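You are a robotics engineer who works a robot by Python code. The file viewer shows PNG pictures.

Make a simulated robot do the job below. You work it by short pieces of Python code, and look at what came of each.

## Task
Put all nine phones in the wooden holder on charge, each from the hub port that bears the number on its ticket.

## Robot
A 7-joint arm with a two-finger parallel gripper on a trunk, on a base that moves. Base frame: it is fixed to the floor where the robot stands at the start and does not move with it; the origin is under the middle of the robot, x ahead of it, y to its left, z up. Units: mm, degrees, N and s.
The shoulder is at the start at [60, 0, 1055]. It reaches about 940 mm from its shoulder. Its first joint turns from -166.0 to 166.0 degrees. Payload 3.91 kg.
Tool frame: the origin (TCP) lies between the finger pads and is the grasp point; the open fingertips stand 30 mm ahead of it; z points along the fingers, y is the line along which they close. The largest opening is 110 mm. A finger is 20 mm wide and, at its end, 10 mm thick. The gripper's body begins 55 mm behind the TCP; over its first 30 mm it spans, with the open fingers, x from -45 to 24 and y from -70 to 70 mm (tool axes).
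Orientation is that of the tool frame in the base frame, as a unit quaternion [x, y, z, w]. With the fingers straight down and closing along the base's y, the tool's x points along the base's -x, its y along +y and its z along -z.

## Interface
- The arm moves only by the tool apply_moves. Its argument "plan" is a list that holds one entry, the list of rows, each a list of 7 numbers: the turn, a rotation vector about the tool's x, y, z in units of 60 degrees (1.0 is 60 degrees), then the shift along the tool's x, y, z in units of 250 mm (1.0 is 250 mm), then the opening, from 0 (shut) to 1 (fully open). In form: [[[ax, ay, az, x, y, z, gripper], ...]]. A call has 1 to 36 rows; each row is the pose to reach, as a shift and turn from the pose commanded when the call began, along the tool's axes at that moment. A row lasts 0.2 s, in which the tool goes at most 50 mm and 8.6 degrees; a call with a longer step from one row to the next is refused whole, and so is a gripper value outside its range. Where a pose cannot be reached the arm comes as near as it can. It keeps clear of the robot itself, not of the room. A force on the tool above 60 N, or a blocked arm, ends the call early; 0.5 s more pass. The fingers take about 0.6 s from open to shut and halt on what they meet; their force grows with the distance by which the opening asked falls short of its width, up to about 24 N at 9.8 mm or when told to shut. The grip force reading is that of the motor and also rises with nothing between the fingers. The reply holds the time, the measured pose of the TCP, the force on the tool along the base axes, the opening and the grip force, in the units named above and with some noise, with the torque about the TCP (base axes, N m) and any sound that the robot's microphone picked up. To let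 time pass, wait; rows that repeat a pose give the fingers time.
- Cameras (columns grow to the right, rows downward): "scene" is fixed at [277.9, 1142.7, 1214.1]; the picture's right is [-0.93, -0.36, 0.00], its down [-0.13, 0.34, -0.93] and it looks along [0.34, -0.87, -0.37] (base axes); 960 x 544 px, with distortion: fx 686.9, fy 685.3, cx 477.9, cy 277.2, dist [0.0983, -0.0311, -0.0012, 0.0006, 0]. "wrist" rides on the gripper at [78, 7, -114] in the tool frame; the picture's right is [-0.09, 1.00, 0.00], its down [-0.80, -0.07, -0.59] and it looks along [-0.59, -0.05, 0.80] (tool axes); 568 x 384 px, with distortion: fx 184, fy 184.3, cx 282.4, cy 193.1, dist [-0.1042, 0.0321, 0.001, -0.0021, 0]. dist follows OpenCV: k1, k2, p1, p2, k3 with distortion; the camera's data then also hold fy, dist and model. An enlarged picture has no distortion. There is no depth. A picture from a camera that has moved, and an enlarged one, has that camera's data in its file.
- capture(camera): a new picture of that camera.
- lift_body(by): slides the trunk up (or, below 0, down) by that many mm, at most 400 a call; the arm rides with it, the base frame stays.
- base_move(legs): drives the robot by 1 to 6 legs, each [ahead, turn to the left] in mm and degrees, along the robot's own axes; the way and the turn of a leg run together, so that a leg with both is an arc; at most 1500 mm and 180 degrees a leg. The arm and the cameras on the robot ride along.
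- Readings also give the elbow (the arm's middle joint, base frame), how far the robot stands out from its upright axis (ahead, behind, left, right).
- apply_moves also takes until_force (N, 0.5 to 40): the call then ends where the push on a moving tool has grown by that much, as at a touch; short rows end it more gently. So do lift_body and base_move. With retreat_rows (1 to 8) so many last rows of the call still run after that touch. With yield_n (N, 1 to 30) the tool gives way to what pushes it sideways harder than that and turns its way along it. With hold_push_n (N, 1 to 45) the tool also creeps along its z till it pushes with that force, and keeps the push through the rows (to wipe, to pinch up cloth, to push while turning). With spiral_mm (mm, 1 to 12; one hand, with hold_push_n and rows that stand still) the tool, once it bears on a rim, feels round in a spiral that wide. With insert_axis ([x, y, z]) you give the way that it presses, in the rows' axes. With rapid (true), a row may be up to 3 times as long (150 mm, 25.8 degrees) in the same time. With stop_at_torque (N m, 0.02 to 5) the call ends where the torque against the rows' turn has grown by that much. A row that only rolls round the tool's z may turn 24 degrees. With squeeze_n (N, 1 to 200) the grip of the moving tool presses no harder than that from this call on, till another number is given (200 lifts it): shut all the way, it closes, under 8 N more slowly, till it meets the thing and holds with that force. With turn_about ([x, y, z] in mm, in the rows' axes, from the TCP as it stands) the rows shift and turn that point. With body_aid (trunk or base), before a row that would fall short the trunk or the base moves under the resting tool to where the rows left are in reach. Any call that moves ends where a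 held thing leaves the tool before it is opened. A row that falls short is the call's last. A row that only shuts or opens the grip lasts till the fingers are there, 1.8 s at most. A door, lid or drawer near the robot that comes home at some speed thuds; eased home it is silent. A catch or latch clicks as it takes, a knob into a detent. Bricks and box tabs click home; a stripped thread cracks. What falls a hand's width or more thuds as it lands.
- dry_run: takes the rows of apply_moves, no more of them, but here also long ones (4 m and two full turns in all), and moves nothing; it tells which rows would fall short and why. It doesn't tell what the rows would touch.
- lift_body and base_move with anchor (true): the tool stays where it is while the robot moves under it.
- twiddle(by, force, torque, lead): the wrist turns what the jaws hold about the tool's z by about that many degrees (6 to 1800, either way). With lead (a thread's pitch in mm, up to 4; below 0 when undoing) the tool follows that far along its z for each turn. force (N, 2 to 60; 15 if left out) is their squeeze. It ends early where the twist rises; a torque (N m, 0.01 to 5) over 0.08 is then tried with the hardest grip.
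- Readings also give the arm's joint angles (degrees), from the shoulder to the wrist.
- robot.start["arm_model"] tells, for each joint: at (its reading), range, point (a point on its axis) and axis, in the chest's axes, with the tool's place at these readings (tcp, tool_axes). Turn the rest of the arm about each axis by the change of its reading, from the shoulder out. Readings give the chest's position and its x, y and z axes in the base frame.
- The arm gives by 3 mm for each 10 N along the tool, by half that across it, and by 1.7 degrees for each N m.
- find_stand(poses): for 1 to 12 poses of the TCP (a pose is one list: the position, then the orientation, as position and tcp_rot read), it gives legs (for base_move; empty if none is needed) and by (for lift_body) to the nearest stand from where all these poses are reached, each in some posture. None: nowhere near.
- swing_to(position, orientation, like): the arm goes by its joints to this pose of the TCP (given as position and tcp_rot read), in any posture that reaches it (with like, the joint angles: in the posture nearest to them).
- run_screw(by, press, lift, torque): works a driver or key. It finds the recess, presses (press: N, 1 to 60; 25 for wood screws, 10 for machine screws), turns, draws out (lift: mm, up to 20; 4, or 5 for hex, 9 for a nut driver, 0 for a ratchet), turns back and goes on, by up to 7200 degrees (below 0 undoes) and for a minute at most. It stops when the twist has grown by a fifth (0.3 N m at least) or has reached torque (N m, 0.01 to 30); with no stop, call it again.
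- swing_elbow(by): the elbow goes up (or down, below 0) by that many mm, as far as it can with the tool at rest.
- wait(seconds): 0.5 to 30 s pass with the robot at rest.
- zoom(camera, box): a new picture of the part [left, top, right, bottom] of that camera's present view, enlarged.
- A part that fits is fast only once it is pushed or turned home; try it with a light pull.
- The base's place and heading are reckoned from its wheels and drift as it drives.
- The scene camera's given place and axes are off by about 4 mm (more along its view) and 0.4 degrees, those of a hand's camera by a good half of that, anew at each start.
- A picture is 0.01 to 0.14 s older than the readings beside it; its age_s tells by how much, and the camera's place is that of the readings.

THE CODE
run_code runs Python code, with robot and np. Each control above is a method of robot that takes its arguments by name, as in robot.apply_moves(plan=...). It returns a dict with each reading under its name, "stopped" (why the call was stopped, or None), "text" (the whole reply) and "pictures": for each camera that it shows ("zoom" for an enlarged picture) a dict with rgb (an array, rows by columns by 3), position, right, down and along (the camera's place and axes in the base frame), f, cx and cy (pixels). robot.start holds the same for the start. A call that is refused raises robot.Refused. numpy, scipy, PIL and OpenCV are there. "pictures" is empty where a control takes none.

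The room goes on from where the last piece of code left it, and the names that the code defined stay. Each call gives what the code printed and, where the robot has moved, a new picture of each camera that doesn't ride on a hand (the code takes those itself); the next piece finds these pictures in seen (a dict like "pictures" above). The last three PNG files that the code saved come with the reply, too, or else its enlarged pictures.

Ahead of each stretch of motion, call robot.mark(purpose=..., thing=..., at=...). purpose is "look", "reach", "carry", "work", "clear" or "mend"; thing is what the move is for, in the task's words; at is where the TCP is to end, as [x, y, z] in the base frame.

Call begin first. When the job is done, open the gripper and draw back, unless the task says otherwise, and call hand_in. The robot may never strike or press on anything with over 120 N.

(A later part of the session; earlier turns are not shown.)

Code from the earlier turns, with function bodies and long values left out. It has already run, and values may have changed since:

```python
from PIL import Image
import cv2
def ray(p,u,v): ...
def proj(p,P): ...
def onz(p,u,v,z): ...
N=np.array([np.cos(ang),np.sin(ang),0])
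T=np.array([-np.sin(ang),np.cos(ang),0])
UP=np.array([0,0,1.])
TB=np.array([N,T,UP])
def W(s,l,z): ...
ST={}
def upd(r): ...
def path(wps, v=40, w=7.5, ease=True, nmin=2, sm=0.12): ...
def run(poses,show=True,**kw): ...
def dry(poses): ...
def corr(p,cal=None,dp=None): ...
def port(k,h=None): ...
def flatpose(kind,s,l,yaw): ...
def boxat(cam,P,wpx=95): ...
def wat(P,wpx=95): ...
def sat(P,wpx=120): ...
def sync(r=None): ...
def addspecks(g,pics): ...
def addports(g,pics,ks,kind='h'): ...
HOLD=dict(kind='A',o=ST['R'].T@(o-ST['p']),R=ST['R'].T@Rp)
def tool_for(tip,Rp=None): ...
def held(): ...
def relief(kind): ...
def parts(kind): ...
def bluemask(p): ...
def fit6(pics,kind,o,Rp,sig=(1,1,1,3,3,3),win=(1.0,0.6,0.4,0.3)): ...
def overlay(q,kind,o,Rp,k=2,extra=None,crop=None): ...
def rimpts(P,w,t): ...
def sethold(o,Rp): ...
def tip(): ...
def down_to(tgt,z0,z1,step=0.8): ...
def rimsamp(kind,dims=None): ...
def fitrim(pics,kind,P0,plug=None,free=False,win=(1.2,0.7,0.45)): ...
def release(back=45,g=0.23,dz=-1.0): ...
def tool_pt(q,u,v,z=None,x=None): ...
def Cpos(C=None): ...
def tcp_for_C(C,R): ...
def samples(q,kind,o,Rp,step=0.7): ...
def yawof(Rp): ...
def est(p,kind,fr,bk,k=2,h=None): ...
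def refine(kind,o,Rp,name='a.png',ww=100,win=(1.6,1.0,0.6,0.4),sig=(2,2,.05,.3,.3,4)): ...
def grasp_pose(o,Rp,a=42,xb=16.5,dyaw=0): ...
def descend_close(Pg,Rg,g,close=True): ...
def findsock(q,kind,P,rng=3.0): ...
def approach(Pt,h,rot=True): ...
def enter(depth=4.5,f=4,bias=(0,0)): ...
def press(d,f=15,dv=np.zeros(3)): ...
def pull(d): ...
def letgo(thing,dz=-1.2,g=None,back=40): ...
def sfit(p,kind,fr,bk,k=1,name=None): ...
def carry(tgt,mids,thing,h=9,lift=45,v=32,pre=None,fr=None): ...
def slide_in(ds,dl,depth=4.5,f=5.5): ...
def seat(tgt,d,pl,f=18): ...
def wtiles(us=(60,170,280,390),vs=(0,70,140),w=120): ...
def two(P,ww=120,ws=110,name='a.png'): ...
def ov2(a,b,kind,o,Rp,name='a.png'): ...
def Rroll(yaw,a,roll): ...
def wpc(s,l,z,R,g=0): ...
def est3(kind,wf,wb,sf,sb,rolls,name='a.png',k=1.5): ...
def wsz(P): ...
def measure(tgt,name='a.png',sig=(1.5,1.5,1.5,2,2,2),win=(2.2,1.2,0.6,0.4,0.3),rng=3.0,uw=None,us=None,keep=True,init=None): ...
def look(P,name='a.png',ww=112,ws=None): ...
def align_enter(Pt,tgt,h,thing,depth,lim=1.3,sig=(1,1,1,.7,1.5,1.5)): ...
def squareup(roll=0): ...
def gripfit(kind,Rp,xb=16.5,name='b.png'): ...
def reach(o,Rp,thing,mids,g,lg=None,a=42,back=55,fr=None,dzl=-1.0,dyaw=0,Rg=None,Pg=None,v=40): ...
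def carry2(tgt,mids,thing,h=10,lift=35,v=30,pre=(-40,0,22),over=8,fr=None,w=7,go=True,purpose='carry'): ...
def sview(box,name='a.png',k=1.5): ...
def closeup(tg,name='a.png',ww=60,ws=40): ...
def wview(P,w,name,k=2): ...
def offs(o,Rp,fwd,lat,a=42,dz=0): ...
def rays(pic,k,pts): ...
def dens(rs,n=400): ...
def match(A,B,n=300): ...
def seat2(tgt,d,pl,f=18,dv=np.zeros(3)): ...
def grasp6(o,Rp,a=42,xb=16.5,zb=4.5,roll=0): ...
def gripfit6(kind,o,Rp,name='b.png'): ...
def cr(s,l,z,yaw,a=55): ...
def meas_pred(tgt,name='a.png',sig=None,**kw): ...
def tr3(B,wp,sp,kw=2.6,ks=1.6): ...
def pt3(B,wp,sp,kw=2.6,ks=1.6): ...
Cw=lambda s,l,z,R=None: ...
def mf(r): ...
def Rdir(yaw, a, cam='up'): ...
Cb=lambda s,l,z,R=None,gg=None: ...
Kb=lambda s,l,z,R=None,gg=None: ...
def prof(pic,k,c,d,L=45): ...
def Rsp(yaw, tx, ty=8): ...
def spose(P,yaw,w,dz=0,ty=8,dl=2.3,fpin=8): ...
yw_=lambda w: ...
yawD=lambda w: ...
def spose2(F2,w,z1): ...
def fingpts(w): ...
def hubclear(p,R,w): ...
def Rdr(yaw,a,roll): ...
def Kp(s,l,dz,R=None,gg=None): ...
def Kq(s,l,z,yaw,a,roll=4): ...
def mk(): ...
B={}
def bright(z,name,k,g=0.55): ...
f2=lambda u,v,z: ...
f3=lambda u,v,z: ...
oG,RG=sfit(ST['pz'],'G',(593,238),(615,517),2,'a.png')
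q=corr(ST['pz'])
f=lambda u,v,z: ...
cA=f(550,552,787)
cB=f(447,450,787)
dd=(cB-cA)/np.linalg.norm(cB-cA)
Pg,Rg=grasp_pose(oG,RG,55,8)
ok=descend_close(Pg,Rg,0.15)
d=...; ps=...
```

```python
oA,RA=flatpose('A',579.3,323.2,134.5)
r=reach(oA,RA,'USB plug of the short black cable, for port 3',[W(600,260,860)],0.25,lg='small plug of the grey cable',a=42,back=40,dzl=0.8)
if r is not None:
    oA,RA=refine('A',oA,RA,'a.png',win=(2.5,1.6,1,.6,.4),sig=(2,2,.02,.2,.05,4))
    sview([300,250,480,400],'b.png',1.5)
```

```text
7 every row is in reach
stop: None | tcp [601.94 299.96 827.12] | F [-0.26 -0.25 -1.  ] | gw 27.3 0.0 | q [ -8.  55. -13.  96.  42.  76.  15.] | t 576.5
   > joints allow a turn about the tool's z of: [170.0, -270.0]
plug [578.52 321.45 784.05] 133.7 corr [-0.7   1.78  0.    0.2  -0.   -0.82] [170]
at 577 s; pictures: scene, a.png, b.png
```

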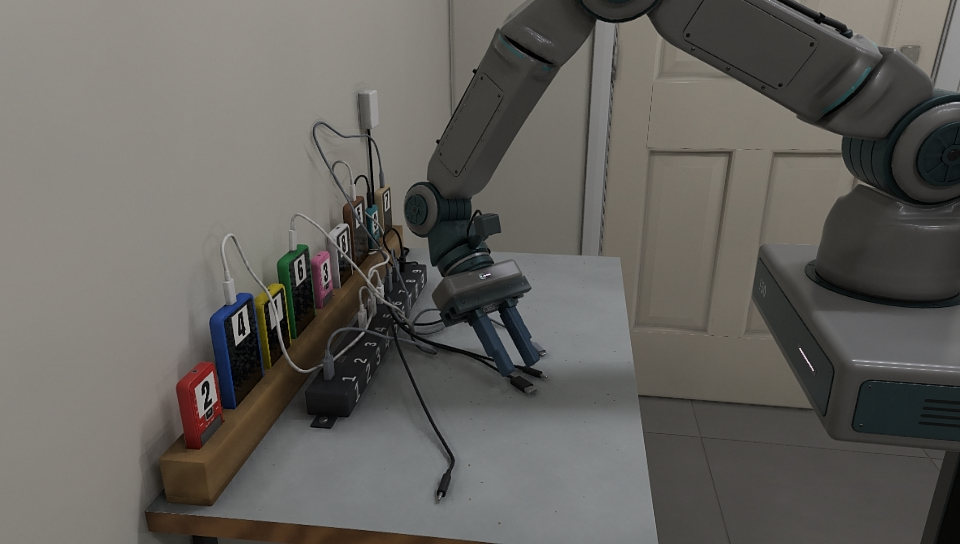

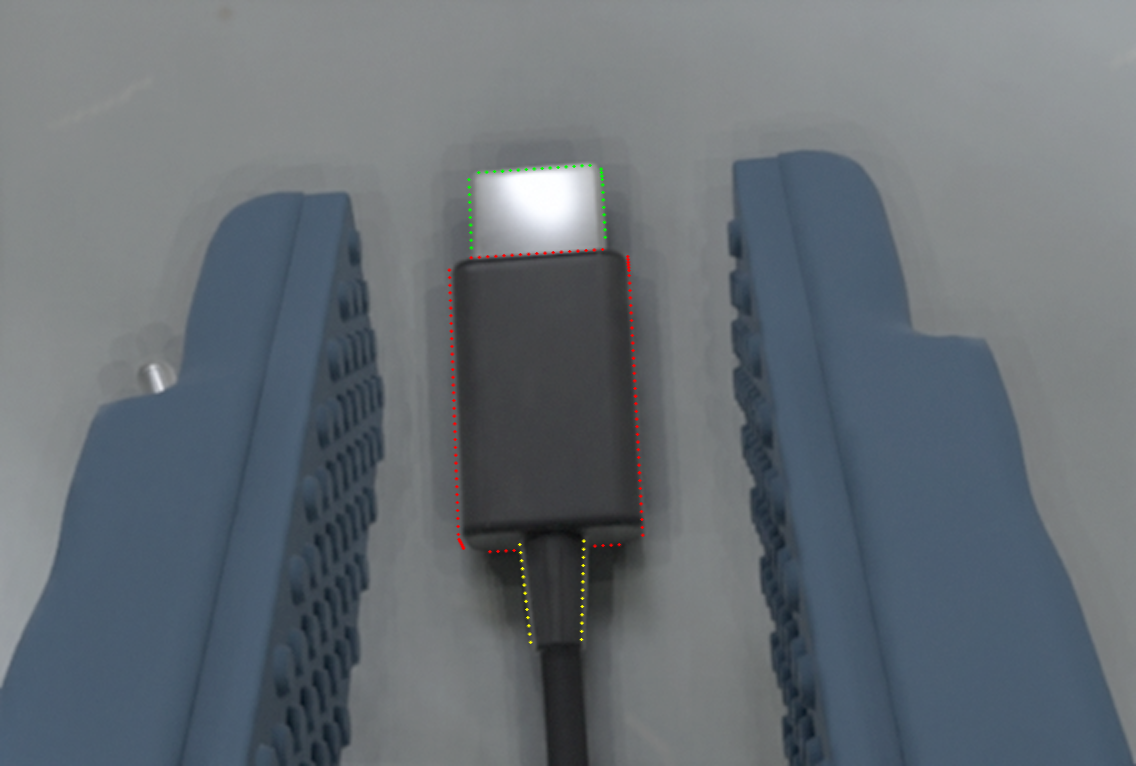

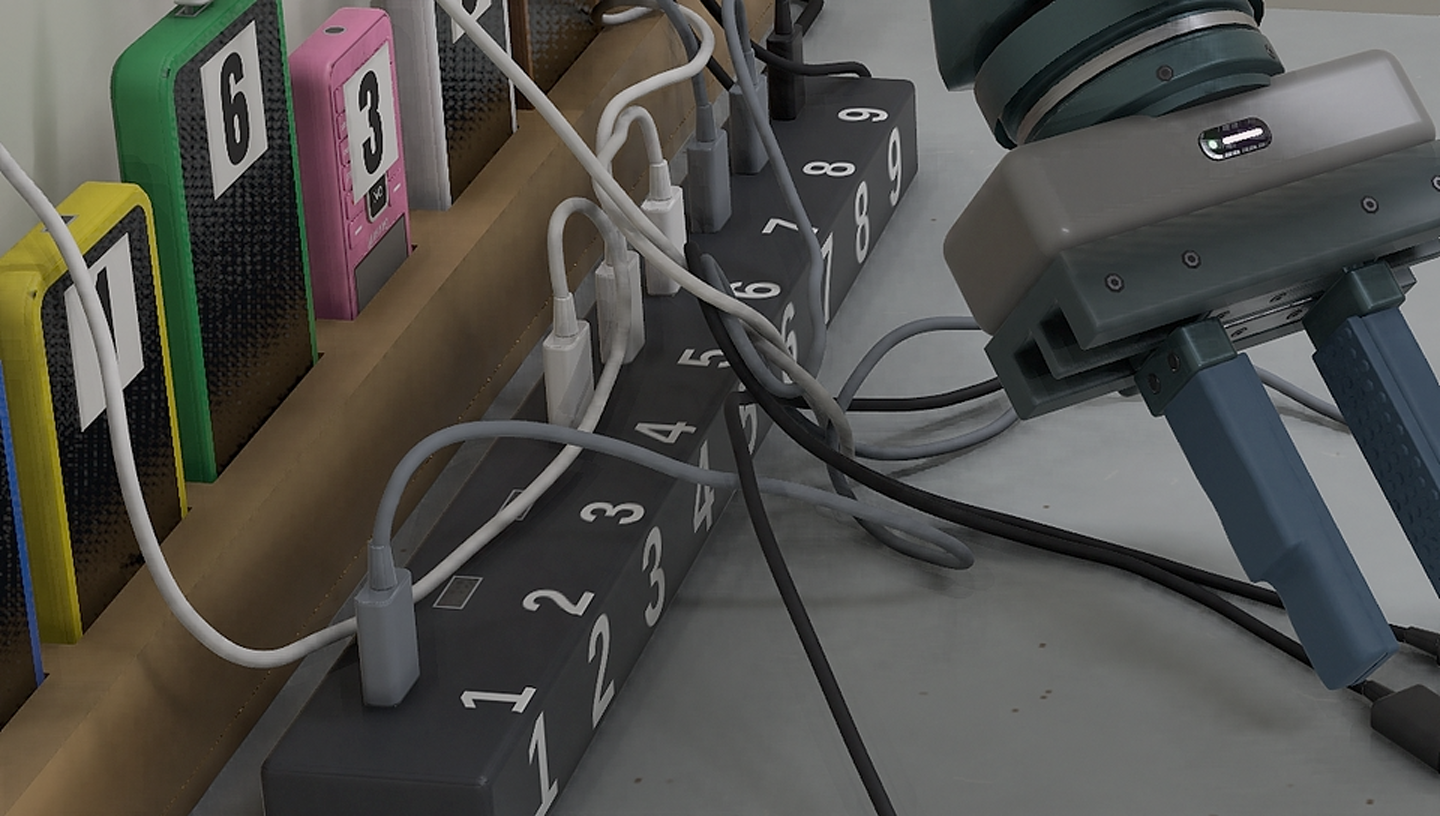

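```python
Pg,Rg=grasp_pose(oA,RA,42,16.5)
robot.mark(purpose='reach',thing='USB plug of the short black cable, for port 3',at=Pg.tolist())
ok=descend_close(Pg,Rg,0.21)
print(ok,ST['gw'])
if ok: gripfit('A',RA)
print(tr3(B,[(150,520),(200,570),(270,660),(305,760),(335,850),(370,960)],[(345,350),(340,400),(322,445),(300,475),(260,515),(215,555),(175,590)]))
print(tr3(B,[(370,990),(430,915),(560,800),(690,660),(750,540)],[(140,550),(160,485),(240,452),(340,465),(440,495),(560,525),(635,560)]))
print(TB@port(3),TB@port(2))
```

```text
stop: stopped in row 8: the force on the tool changed by as much as was asked; the commanded pose now lies on the row's line, as far along as the tool got | tcp [600.73 296.3  807.06] | F [ 0.56 -0.23  0.8 ] | gw 23.3 0.1 | q [ -8.  58. -13.  96.  43.  75.  13.] | t 579.0
   > joints allow a turn about the tool's z of: [170.0, -270.0]
   > stopped in row 8: the force on the tool changed by as much as was asked; the commanded pose now lies on the row's line, as far along as the tool got
C [590.62 308.24 779.57]
stop: None | tcp [600.78 296.26 806.97] | F [-0.26 -0.25  0.3 ] | gw 14.9 24.1 | q [ -8.  58. -13.  96.  43.  75.  13.] | t 579.9
   > mean force: [-0.01, -0.27, 0.4]
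   > joints allow a turn about the tool's z of: [170.0, -270.0]
True 14.9
grip corr [ 1.33 -0.02 -0.    0.   -0.   -0.64] [103]
[ 5.27  0.92 40.25]
([[787, 240, 839], [790, 244, 830], [791, 258, 825], [797, 262, 815], [806, 260, 804], [811, 273, 801], [812, 288, 804], [814, 303, 804], [816, 318, 806]], 127, array([0. , 0.8, 4.6]))
([[811, 331, 816], [801, 332, 828], [792, 332, 839], [782, 333, 850], [771, 328, 851], [758, 322, 845], [746, 317, 839], [734, 311, 832], [721, 304, 827], [712, 296, 819], [705, 286, 810]], 163, array([ 0.2, 16.4, 19.3]))
[803.24 288.32 812.46] [803.52 331.4  812.46]
at 580 s; pictures: scene, b.png
```

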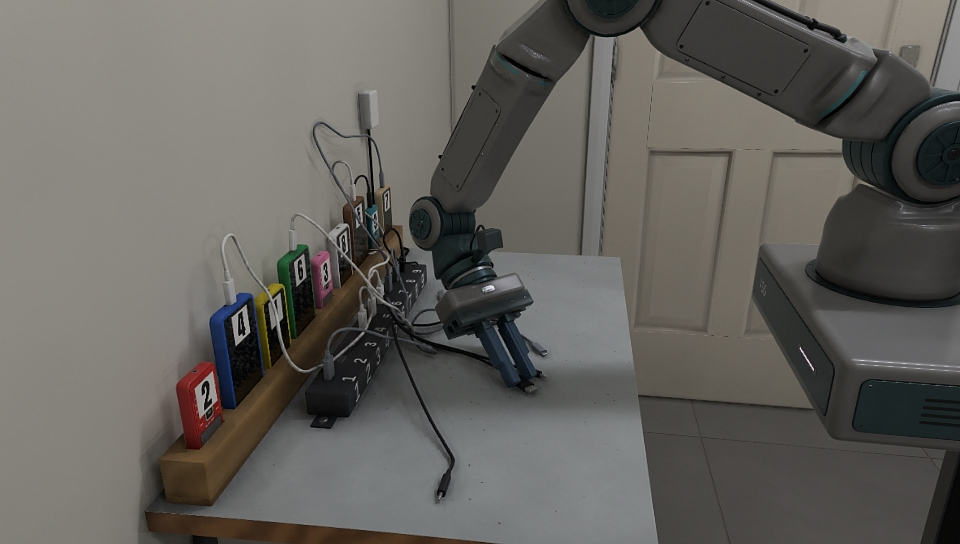

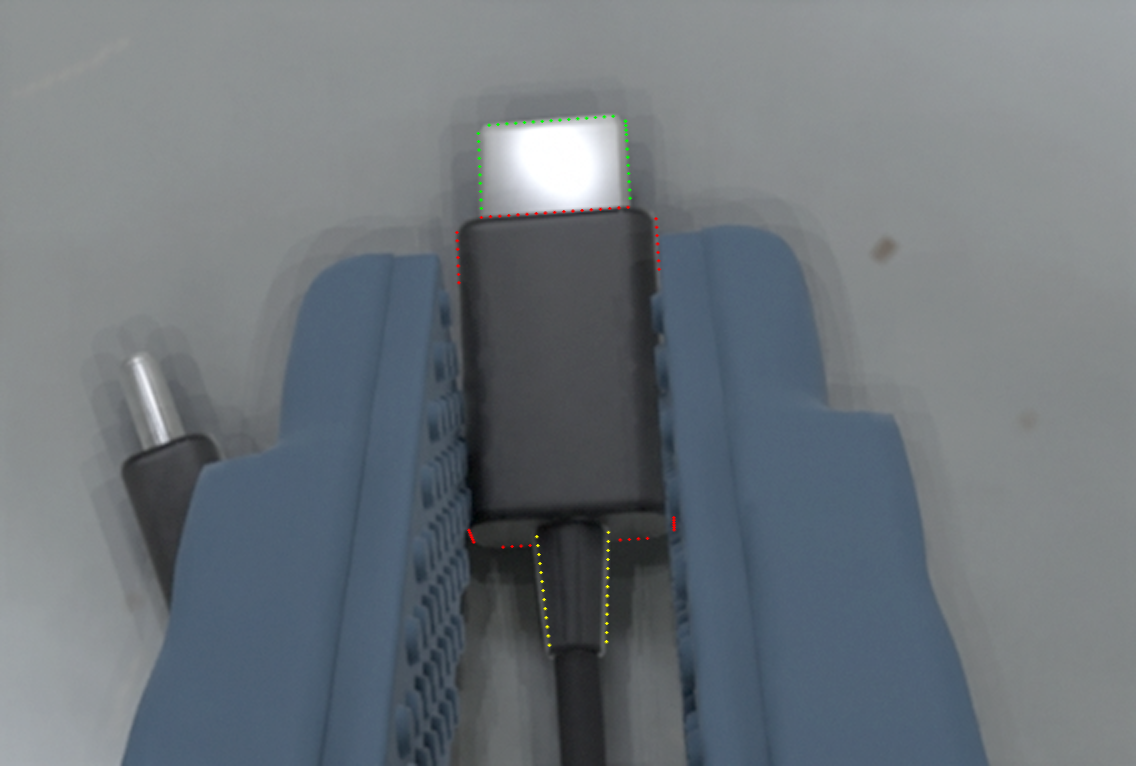

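```python
tg=port(3)
ps=carry2(tg-7*N,[W(665,305,885)],'USB plug of the short black cable, to port 3',h=11,lift=(12,0,40),pre=(-32,0,34),over=12,fr=[0.55],go=False)
```

```text
20 every row is in reach
tcp [604. 296. 818.] tip [576. 328. 795.] z [-0.51  0.54 -0.67] dir [-0.68  0.73  0.  ] cam [632. 277. 952.]
tcp [611. 297. 837.] tip [583. 327. 813.] z [-0.5   0.53 -0.69] dir [-0.69  0.73 -0.02] cam [635. 279. 972.]
tcp [618. 297. 850.] tip [591. 326. 824.] z [-0.47  0.49 -0.73] dir [-0.7   0.71 -0.09] cam [634. 284. 987.]
tcp [625. 298. 856.] tip [599. 325. 825.] z [-0.41  0.44 -0.8 ] dir [-0.72  0.67 -0.19] cam [628. 292. 994.]
tcp [631. 299. 861.] tip [608. 324. 826.] z [-0.35  0.39 -0.85] dir [-0.72  0.63 -0.29] cam [620. 299. 998.]
tcp [638. 300. 865.] tip [617. 322. 828.] z [-0.28  0.33 -0.9 ] dir [-0.72  0.58 -0.39] cam [ 613.  305. 1001.]
tcp [645. 302. 870.] tip [627. 321. 830.] z [-0.2   0.28 -0.94] dir [-0.69  0.53 -0.49] cam [ 606.  311. 1002.]
tcp [651. 303. 875.] tip [637. 319. 832.] z [-0.11  0.23 -0.97] dir [-0.66  0.47 -0.58] cam [ 598.  316. 1002.]
tcp [658. 304. 880.] tip [647. 318. 835.] z [-0.02  0.19 -0.98] dir [-0.62  0.42 -0.67] cam [ 592.  320. 1000.]
tcp [665. 304. 884.] tip [659. 316. 838.] z [ 0.07  0.14 -0.99] dir [-0.56  0.36 -0.74] cam [587. 322. 996.]
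tcp [675. 303. 887.] tip [673. 312. 840.] z [ 0.17  0.1  -0.98] dir [-0.5   0.3  -0.81] cam [585. 322. 990.]
tcp [687. 300. 889.] tip [689. 307. 842.] z [ 0.26  0.07 -0.96] dir [-0.43  0.24 -0.87] cam [586. 320. 981.]
tcp [699. 297. 891.] tip [706. 303. 844.] z [ 0.36  0.04 -0.93] dir [-0.34  0.19 -0.92] cam [588. 316. 972.]
tcp [711. 295. 894.] tip [722. 298. 847.] z [ 0.45  0.02 -0.89] dir [-0.26  0.13 -0.96] cam [591. 312. 962.]
tcp [722. 292. 896.] tip [738. 294. 851.] z [ 0.54  0.   -0.84] dir [-0.16  0.08 -0.98] cam [596. 307. 951.]
tcp [735. 290. 897.] tip [755. 291. 853.] z [ 0.61 -0.01 -0.79] dir [-0.07  0.03 -1.  ] cam [603. 301. 939.]
tcp [751. 288. 890.] tip [773. 289. 847.] z [ 0.66 -0.01 -0.75] dir [-0.01  0.01 -1.  ] cam [617. 297. 924.]
tcp [768. 288. 876.] tip [791. 288. 834.] z [ 0.67 -0.01 -0.74] dir [-0.  0. -1.] cam [634. 296. 908.]
tcp [771. 288. 869.] tip [794. 288. 827.] z [ 0.67 -0.01 -0.74] dir [ 0. -0. -1.] cam [637. 296. 902.]
tcp [773. 288. 866.] tip [796. 288. 823.] z [ 0.67 -0.01 -0.74] dir [-0.  0. -1.] cam [639. 296. 898.]
at 581 s; pictures: scene
```

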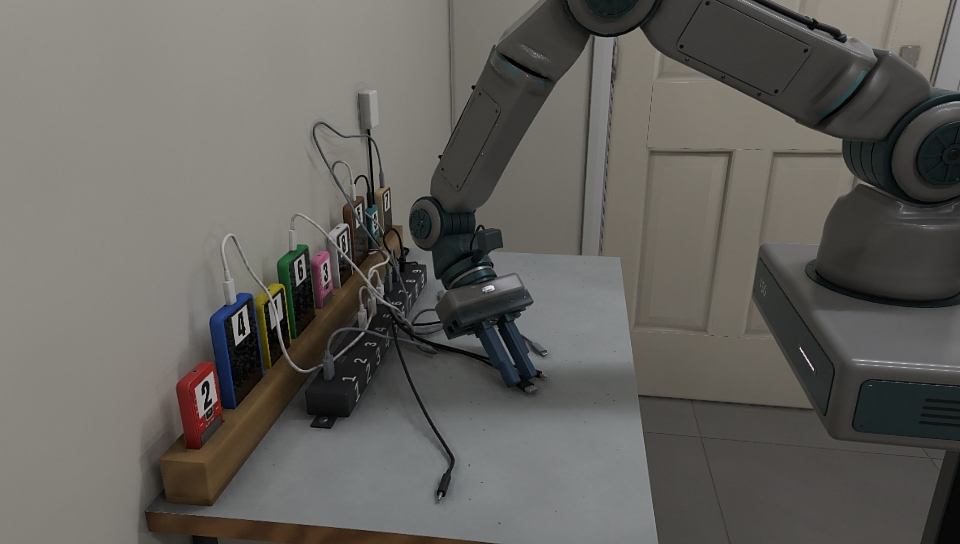

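```python
r=carry2(tg-7*N,[W(665,305,887)],'USB plug of the short black cable, to port 3',h=11,lift=(12,0,40),pre=(-32,0,34),over=12,fr=[0.55])
look(tg+12*UP,'a.png'); sview([280,200,520,400],'b.png',1.5)
```

```text
20 every row is in reach
stop: None | tcp [771.97 288.7  866.95] | F [-0.53 -0.49 -0.8 ] | gw 14.9 24.1 | q [-13.  42.  -2. 111.  26. -17. -15.] | t 585.3
   > joints allow a turn about the tool's z of: [290.0, -310.0]
err [-1.27  0.74  1.33]
at 585 s; pictures: scene, a.png, b.png
```

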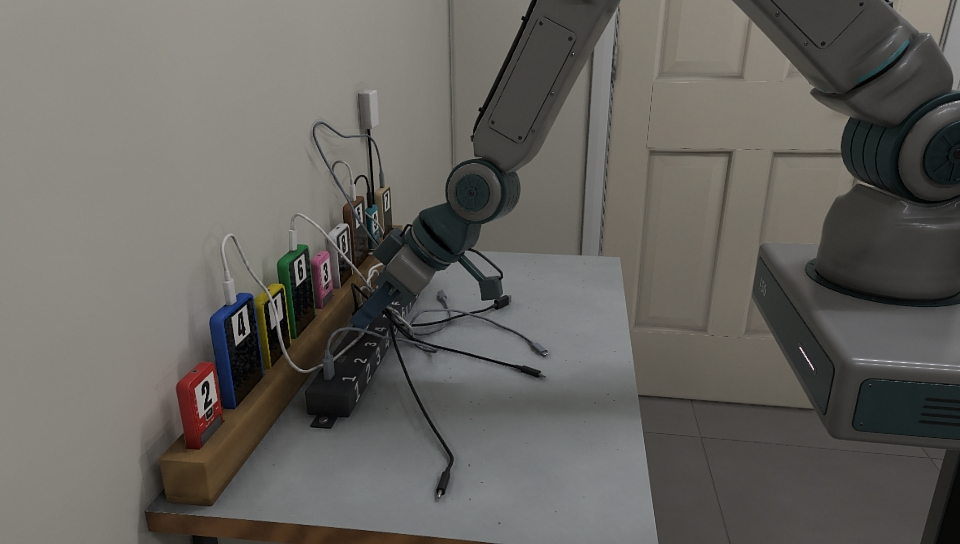

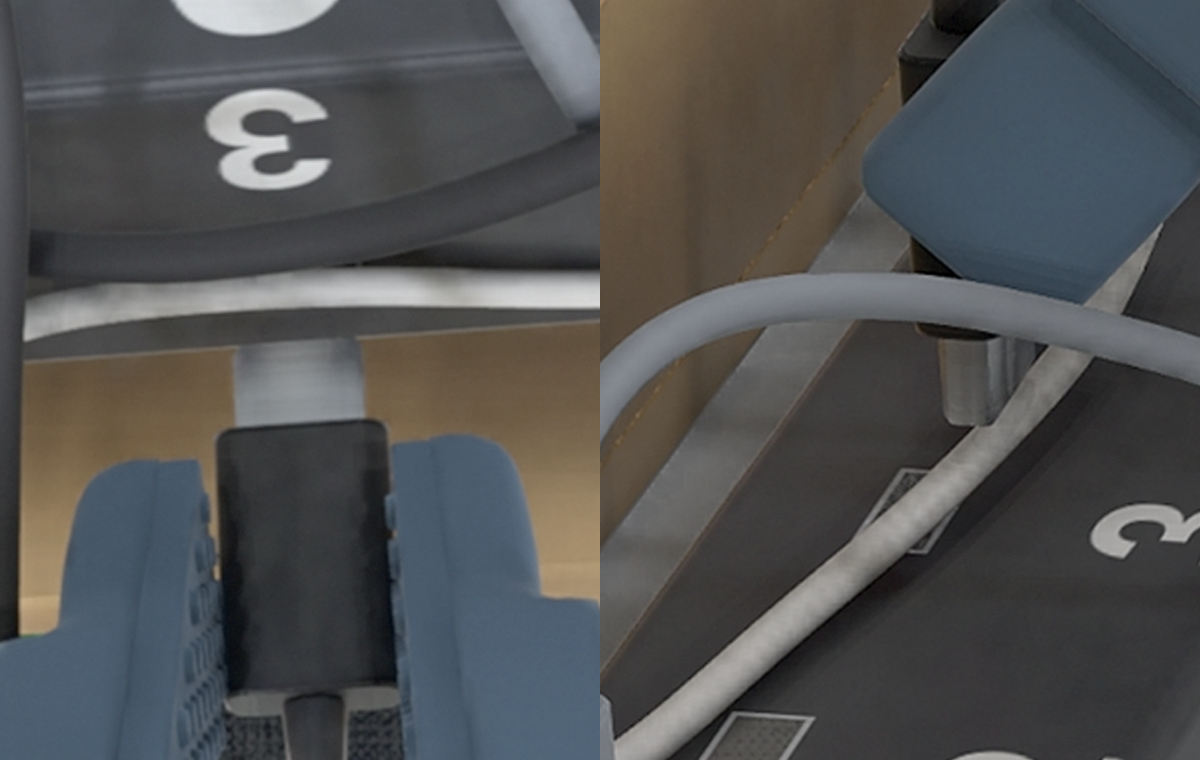

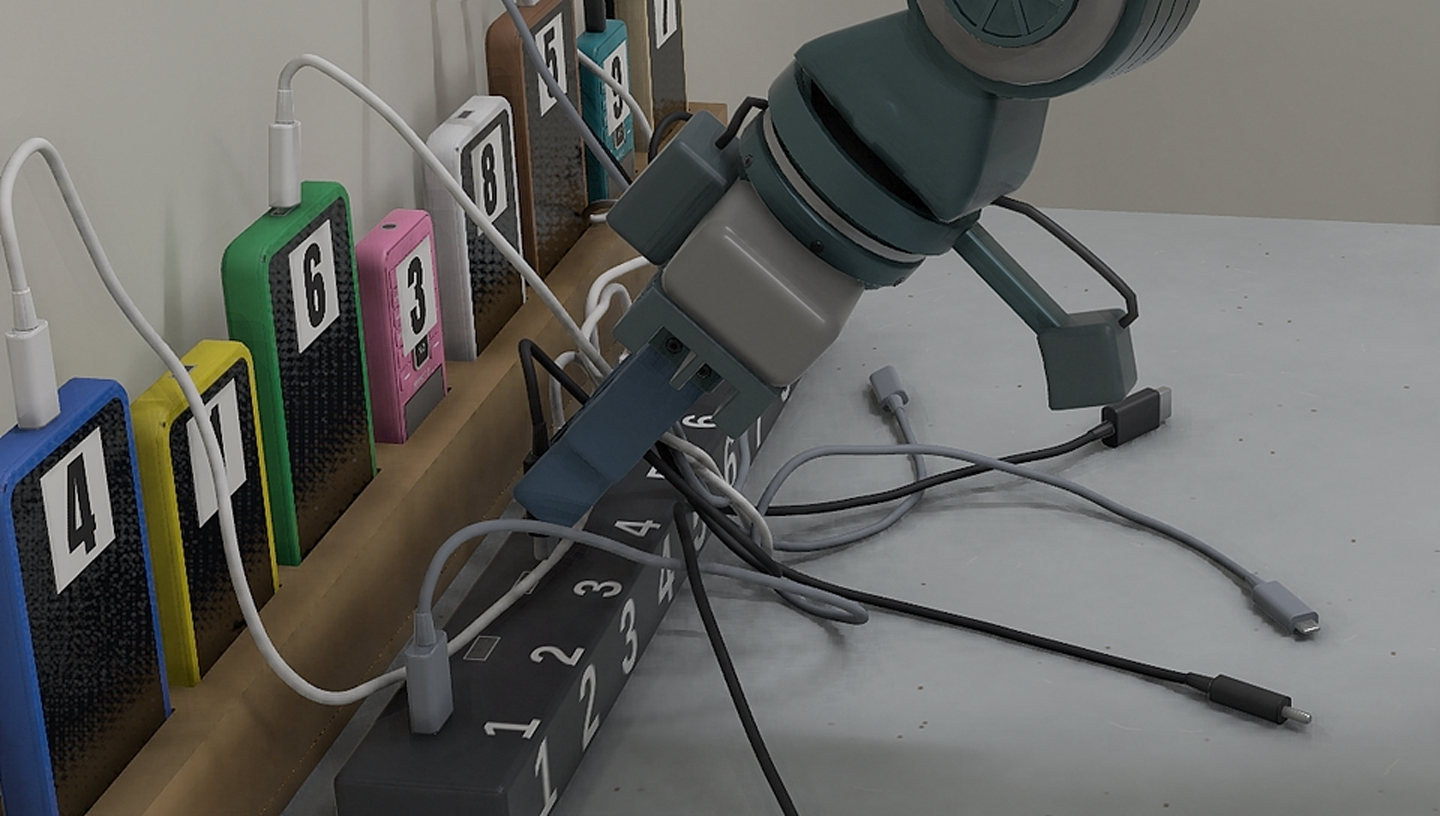

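```python
hw=corr(wat(tg+10*UP,112)); hs=corr(sat(tg+10*UP,wsz(tg)))
def ovl(q,pts,k=2,g=0.7):
    im=cv2.resize(np.clip(255*(q['rgb']/255.)**g,0,255).astype(np.uint8),None,fx=k,fy=k,interpolation=cv2.INTER_CUBIC)
    for P,c in pts:
        u=(proj(q,P)+.5)*k-.5; cv2.circle(im,(int(round(u[0])),int(round(u[1]))),2,c,-1)
    return im
rim=[(tg+X,(0,255,0)) for X,_ in rimsamp('A')][::2]+[(tip(),(255,0,0))]+[(port(2)+X,(0,255,0)) for X,_ in rimsamp('A')][::2]
Image.fromarray(ovl(hw,rim)).save('a.png'); Image.fromarray(ovl(hs,rim,1.5)).save('b.png')
print(TB@tip())
```

```text
[795.1  288.75 824.86]
at 585 s; pictures: a.png, b.png
```

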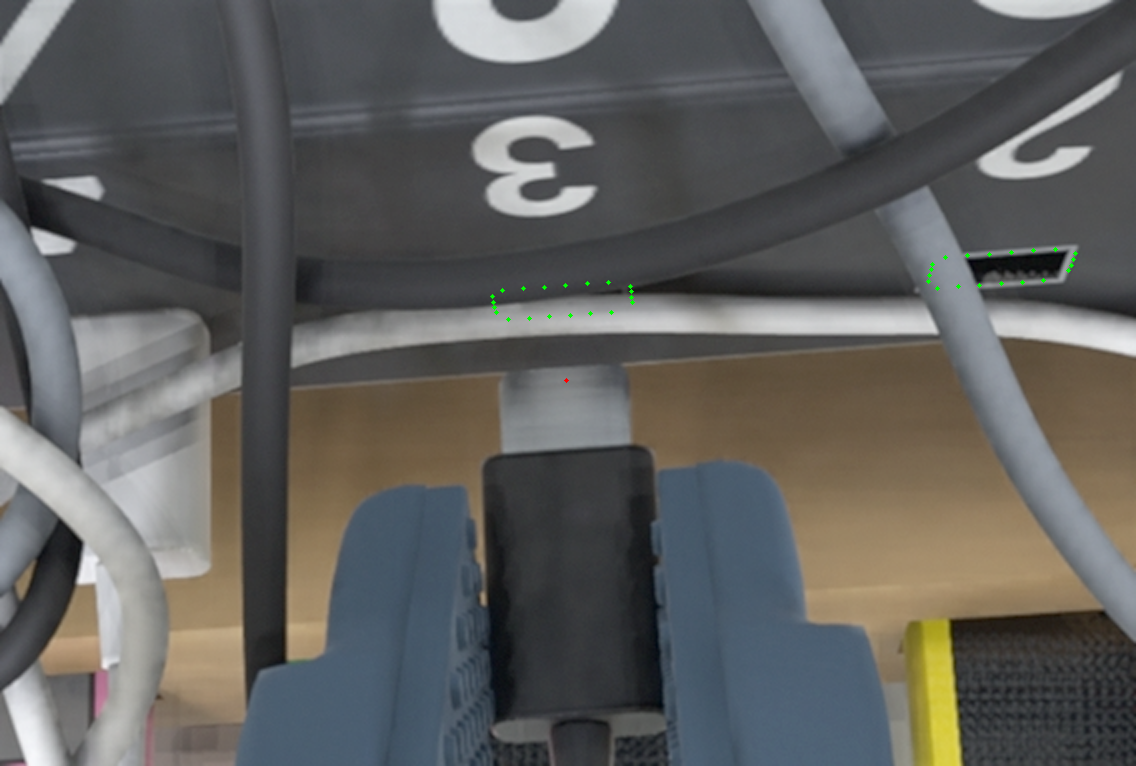

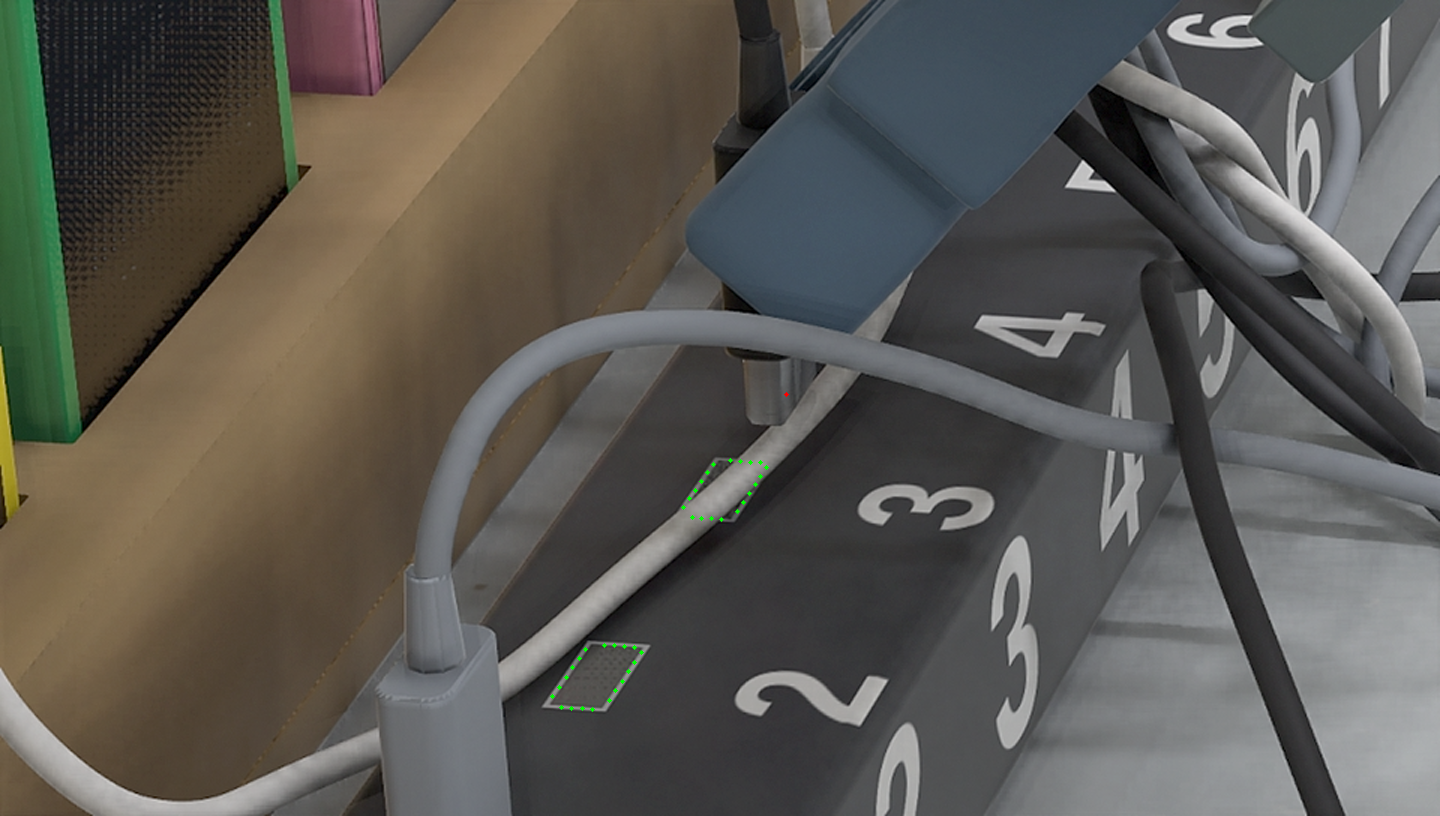

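```python
def lead3(qw,kw,wpts,qs,ks,spoly):
    sp=np.array(spoly,float); out=[]
    for u,v in wpts:
        o,d=ray(qw,(u+.5)/kw-.5,(v+.5)/kw-.5); ts=np.arange(60,400,0.2); X=o+ts[:,None]*d; U=(proj(qs,X)+.5)*ks-.5
        best=np.full(len(ts),1e9)
        for a,b in zip(sp[:-1],sp[1:]):
            t=np.clip(((U-a)@(b-a))/((b-a)@(b-a)),0,1); best=np.minimum(best,np.linalg.norm(U-a-t[:,None]*(b-a),axis=1))
        i=best.argmin(); out.append((np.round(TB@X[i],1).tolist(),round(best[i],1)))
    return out
for x in lead3(hw,2,[(330,340),(420,326),(500,319),(563,315),(630,314),(750,315),(900,316),(1050,322)],hs,1.5,[(510,680),(600,600),(700,512),(760,458),(820,398),(880,320),(905,270)]): print(x)
print('B2',lead3(hw,2,[(400,281),(563,268),(700,243)],hs,1.5,[(1160,270),(1165,330),(1195,440),(1240,580)]))
print('G2a',lead3(hw,2,[(860,110),(930,230),(1000,380),(1100,560)],hs,1.5,[(440,500),(500,390),(600,335),(700,325),(850,352),(1000,405),(1150,437)]))
Pt=measure(tg,'a.png',sig=(1.5,1.5,1.5,.08,1.5,1),uw=proj(corr(wat((held()[0]+30*UP+tg)/2,118)),tg),us=proj(corr(sat((held()[0]+30*UP+tg)/2,wsz(tg))),tg))
```

```text
([794.0, 266.7, 819.6], np.float64(0.2))
([795.5, 275.1, 818.1], np.float64(0.2))
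([797.8, 282.5, 816.8], np.float64(0.3))
([799.4, 288.5, 816.0], np.float64(0.1))
([801.2, 295.0, 815.5], np.float64(0.2))
([804.0, 306.8, 815.1], np.float64(0.2))
([807.7, 321.9, 814.6], np.float64(0.2))
([810.0, 337.1, 815.3], np.float64(0.1))
B2 [([754.7, 279.7, 835.8], np.float64(0.6)), ([751.3, 291.5, 837.7], np.float64(0.0)), ([748.0, 300.8, 838.5], np.float64(0.2))]
G2a [([746.1, 311.7, 830.9], np.float64(33.7)), ([750.5, 316.3, 837.4], np.float64(0.5)), ([762.3, 322.2, 843.1], np.float64(0.4)), ([775.9, 331.3, 852.5], np.float64(0.3))]
fit [ 0.21  0.12 -0.31 -0.02  1.02  0.35] [104, 88] | sock [803.24 288.32 812.46] shift [-0. -0.  0.] cam [ 0. -0. -0.] scores 10 10
tip-socket [-7.67  0.26 12.19] ang [-0.59 -1.19 -0.32]
at 585 s; pictures: a.png
```

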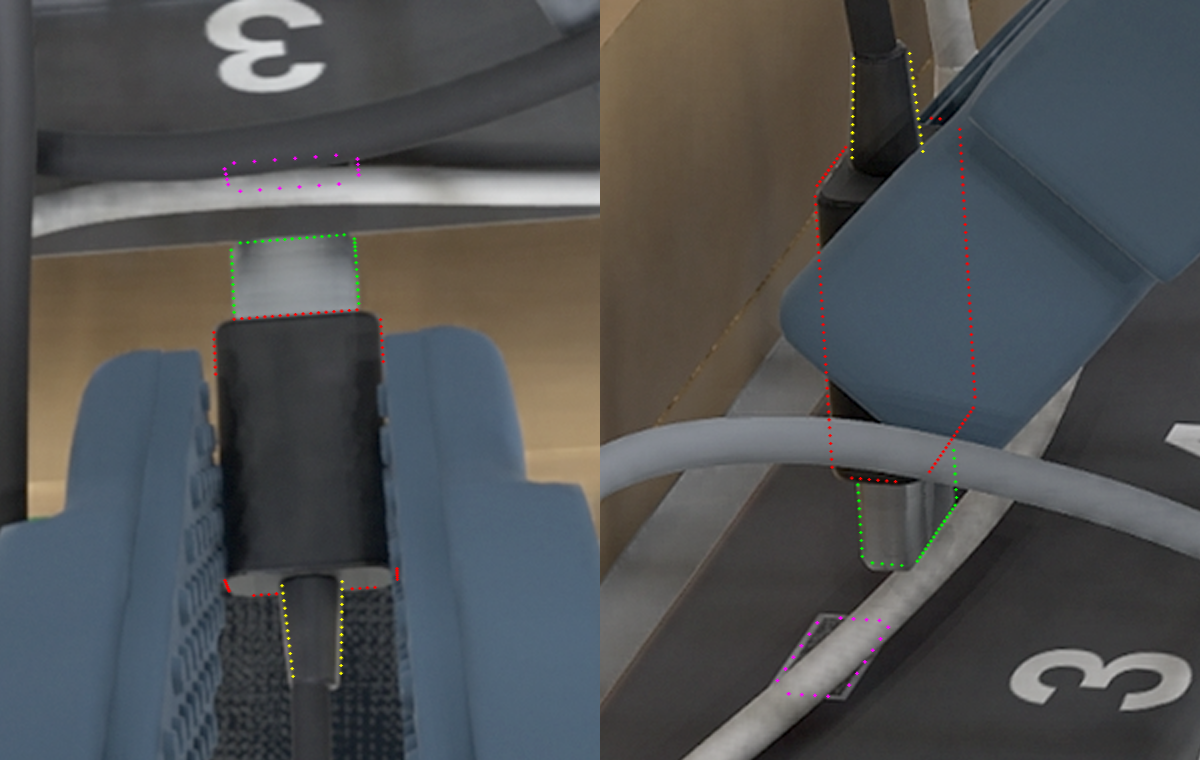

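```python
def tp(s,l,z): 
    P,R=tool_for(W(s,l,z)); return (P,R,0)
robot.mark(purpose='work',thing='white lead lying over port 3, swept aside with the plug',at=tp(803.2,288.3,816)[0].tolist())
ps=[tp(799,288.4,824),tp(804,288.3,822.5),tp(807,288.3,820),tp(807.2,288.3,816.5),tp(807,288.3,814.2),tp(805,288.3,813.7),tp(801.5,288.3,813.7),tp(798,288.3,813.7),tp(795,288.3,813.7),tp(793.5,288.3,813.7),tp(795.5,288.3,813.9),tp(799.5,288.3,814.3),tp(802.5,288.3,814.8),tp(803.2,288.3,815)]
r=run(ps,until_force=3.5); print(TB@tip())
look(tg+12*UP,'a.png')
```

```text
stop: None | tcp [780.64 288.2  855.61] | F [0.88 1.13 0.5 ] | gw 14.9 23.6 | q [-11.  44.  -1. 109.  24. -15. -15.] | t 588.5
   > joints allow a turn about the tool's z of: [290.0, -310.0]
[803.37 288.91 812.85]
at 589 s; pictures: scene, a.png
```

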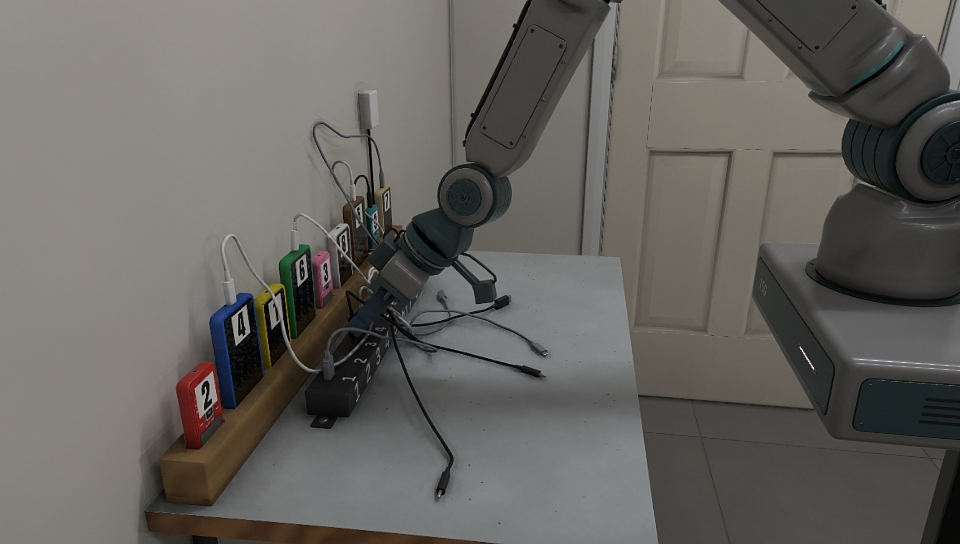

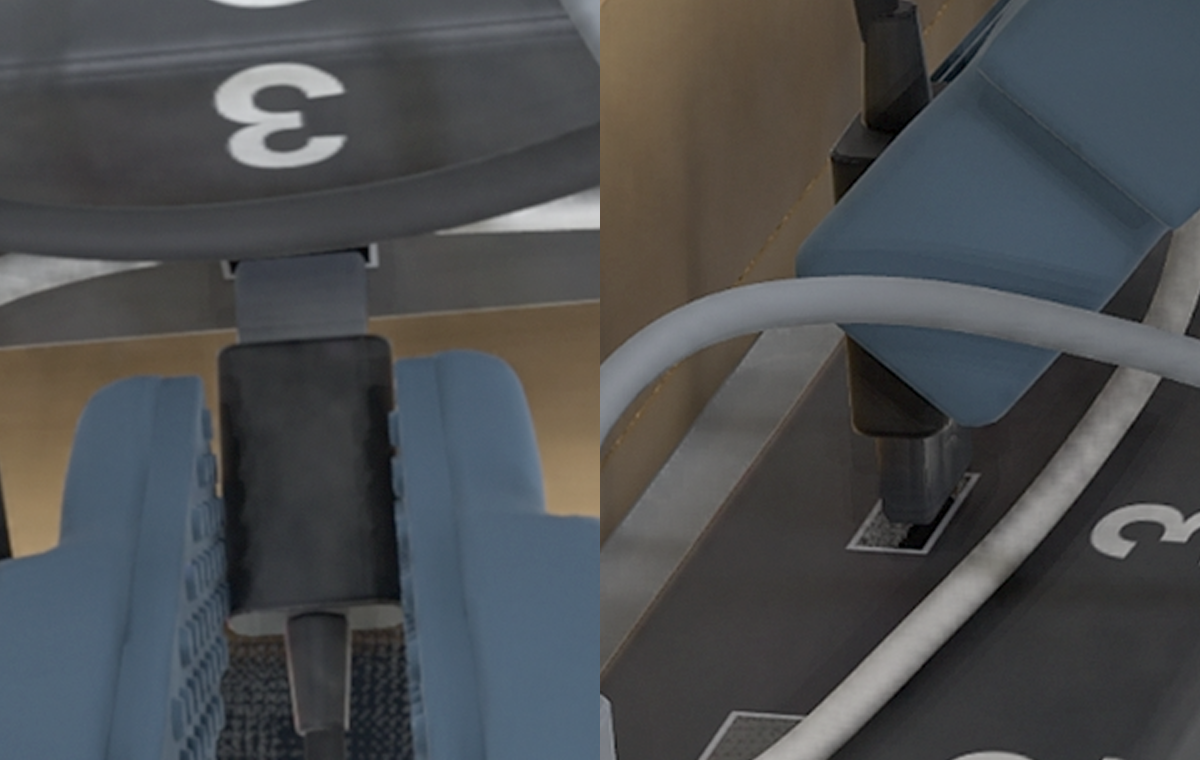

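```python
Pt=measure(tg,'a.png',sig=(1.5,1.5,1.5,.08,1.5,1),uw=proj(corr(wat((held()[0]+30*UP+tg)/2,118)),tg),us=proj(corr(sat((held()[0]+30*UP+tg)/2,wsz(tg))),tg))
closeup(tg,'b.png')
```

```text
fit [-1.14 -0.17  2.36 -0.01 -1.06 -0.09] [104, 97] | sock [803.24 288.32 812.46] shift [-0. -0.  0.] cam [ 0. -0.  0.] scores 18 28
tip-socket [-2.39  0.79  1.53] ang [0.43 1.03 0.08]
px/mm dN [ 1.9 11.5] dT [25.  -2.1] dU [ 1.4 23.1]
px/mm dN [-29.9  -1.8] dT [-9.5 14.1] dU [ -2.3 -27.6]
at 589 s; pictures: a.png, b.png
```

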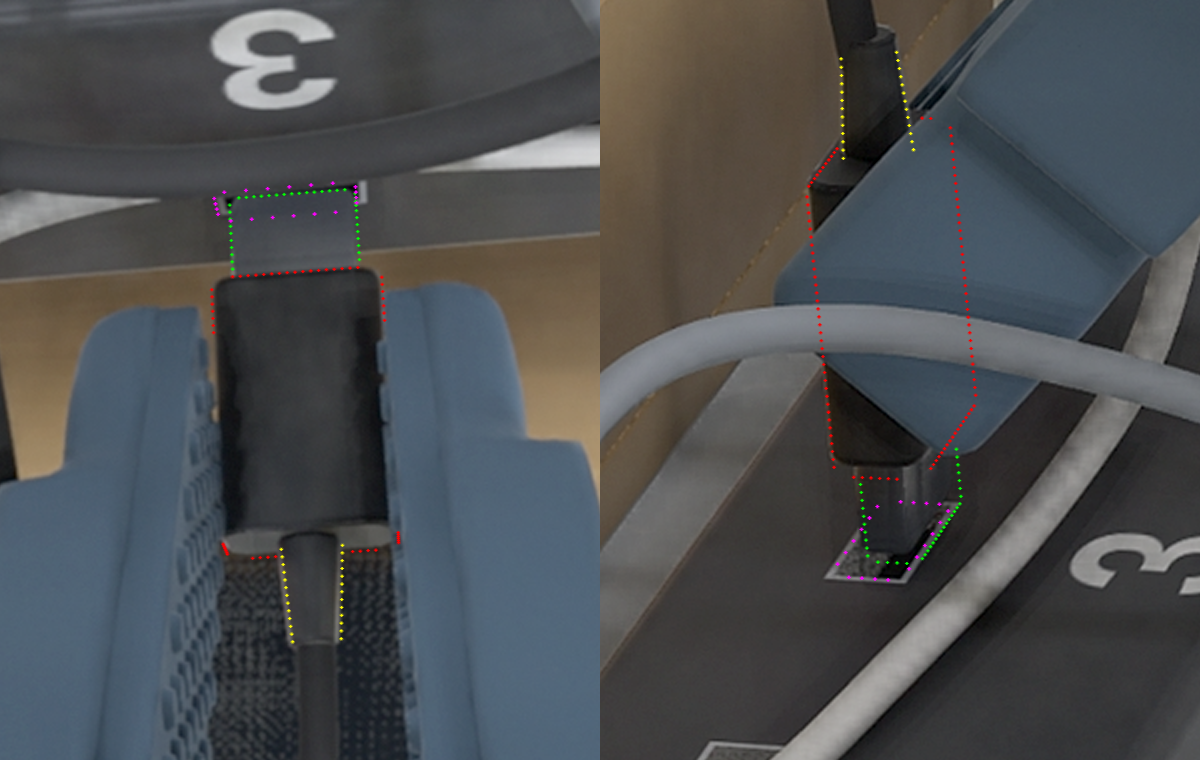

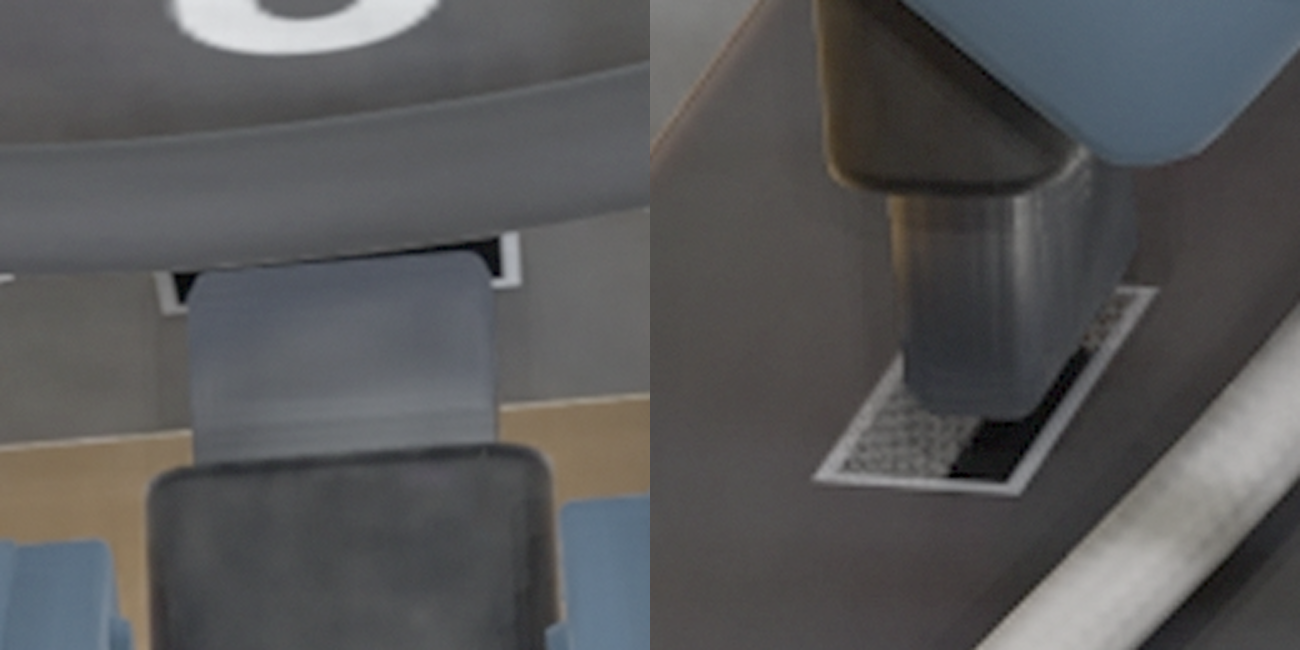

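```python
ST['meas']['e']=-1.7*N+0.38*T+2.1*UP
robot.mark(purpose='work',thing='USB plug of the short black cable, into port 3',at=(ST['p']+1.7*N-10.8*UP).tolist())
p0,R0_=ST['p'].copy(),ST['R'].copy(); dv=1.7*N-0.2*T
r=run([(p0+0.6*dv,R0_,0),(p0+dv-0.3*UP,R0_,0)]+[(p0+dv-z*UP,R0_,0) for z in np.arange(1.0,6.7,0.7)],until_force=4); print('moved',TB@(ST['p']-p0))
closeup(tg,'b.png')
```

```text
stop: stopped in row 10: the force on the tool changed by as much as was asked; the commanded pose now lies on the row's line, as far along as the tool got | tcp [781.29 287.74 852.38] | F [ 1.05 -0.35  0.8 ] | gw 14.9 24.4 | q [-11.  45.  -1. 109.  24. -15. -15.] | t 591.0
   > joints allow a turn about the tool's z of: [290.0, -310.0]
   > stopped in row 10: the force on the tool changed by as much as was asked; the commanded pose now lies on the row's line, as far along as the tool got
moved [ 0.65 -0.46 -3.23]
px/mm dN [ 1.8 11.3] dT [25.3 -2.1] dU [ 1.4 23.5]
px/mm dN [-29.9  -1.8] dT [-9.5 14.1] dU [ -2.3 -27.6]
at 591 s; pictures: scene, b.png
```

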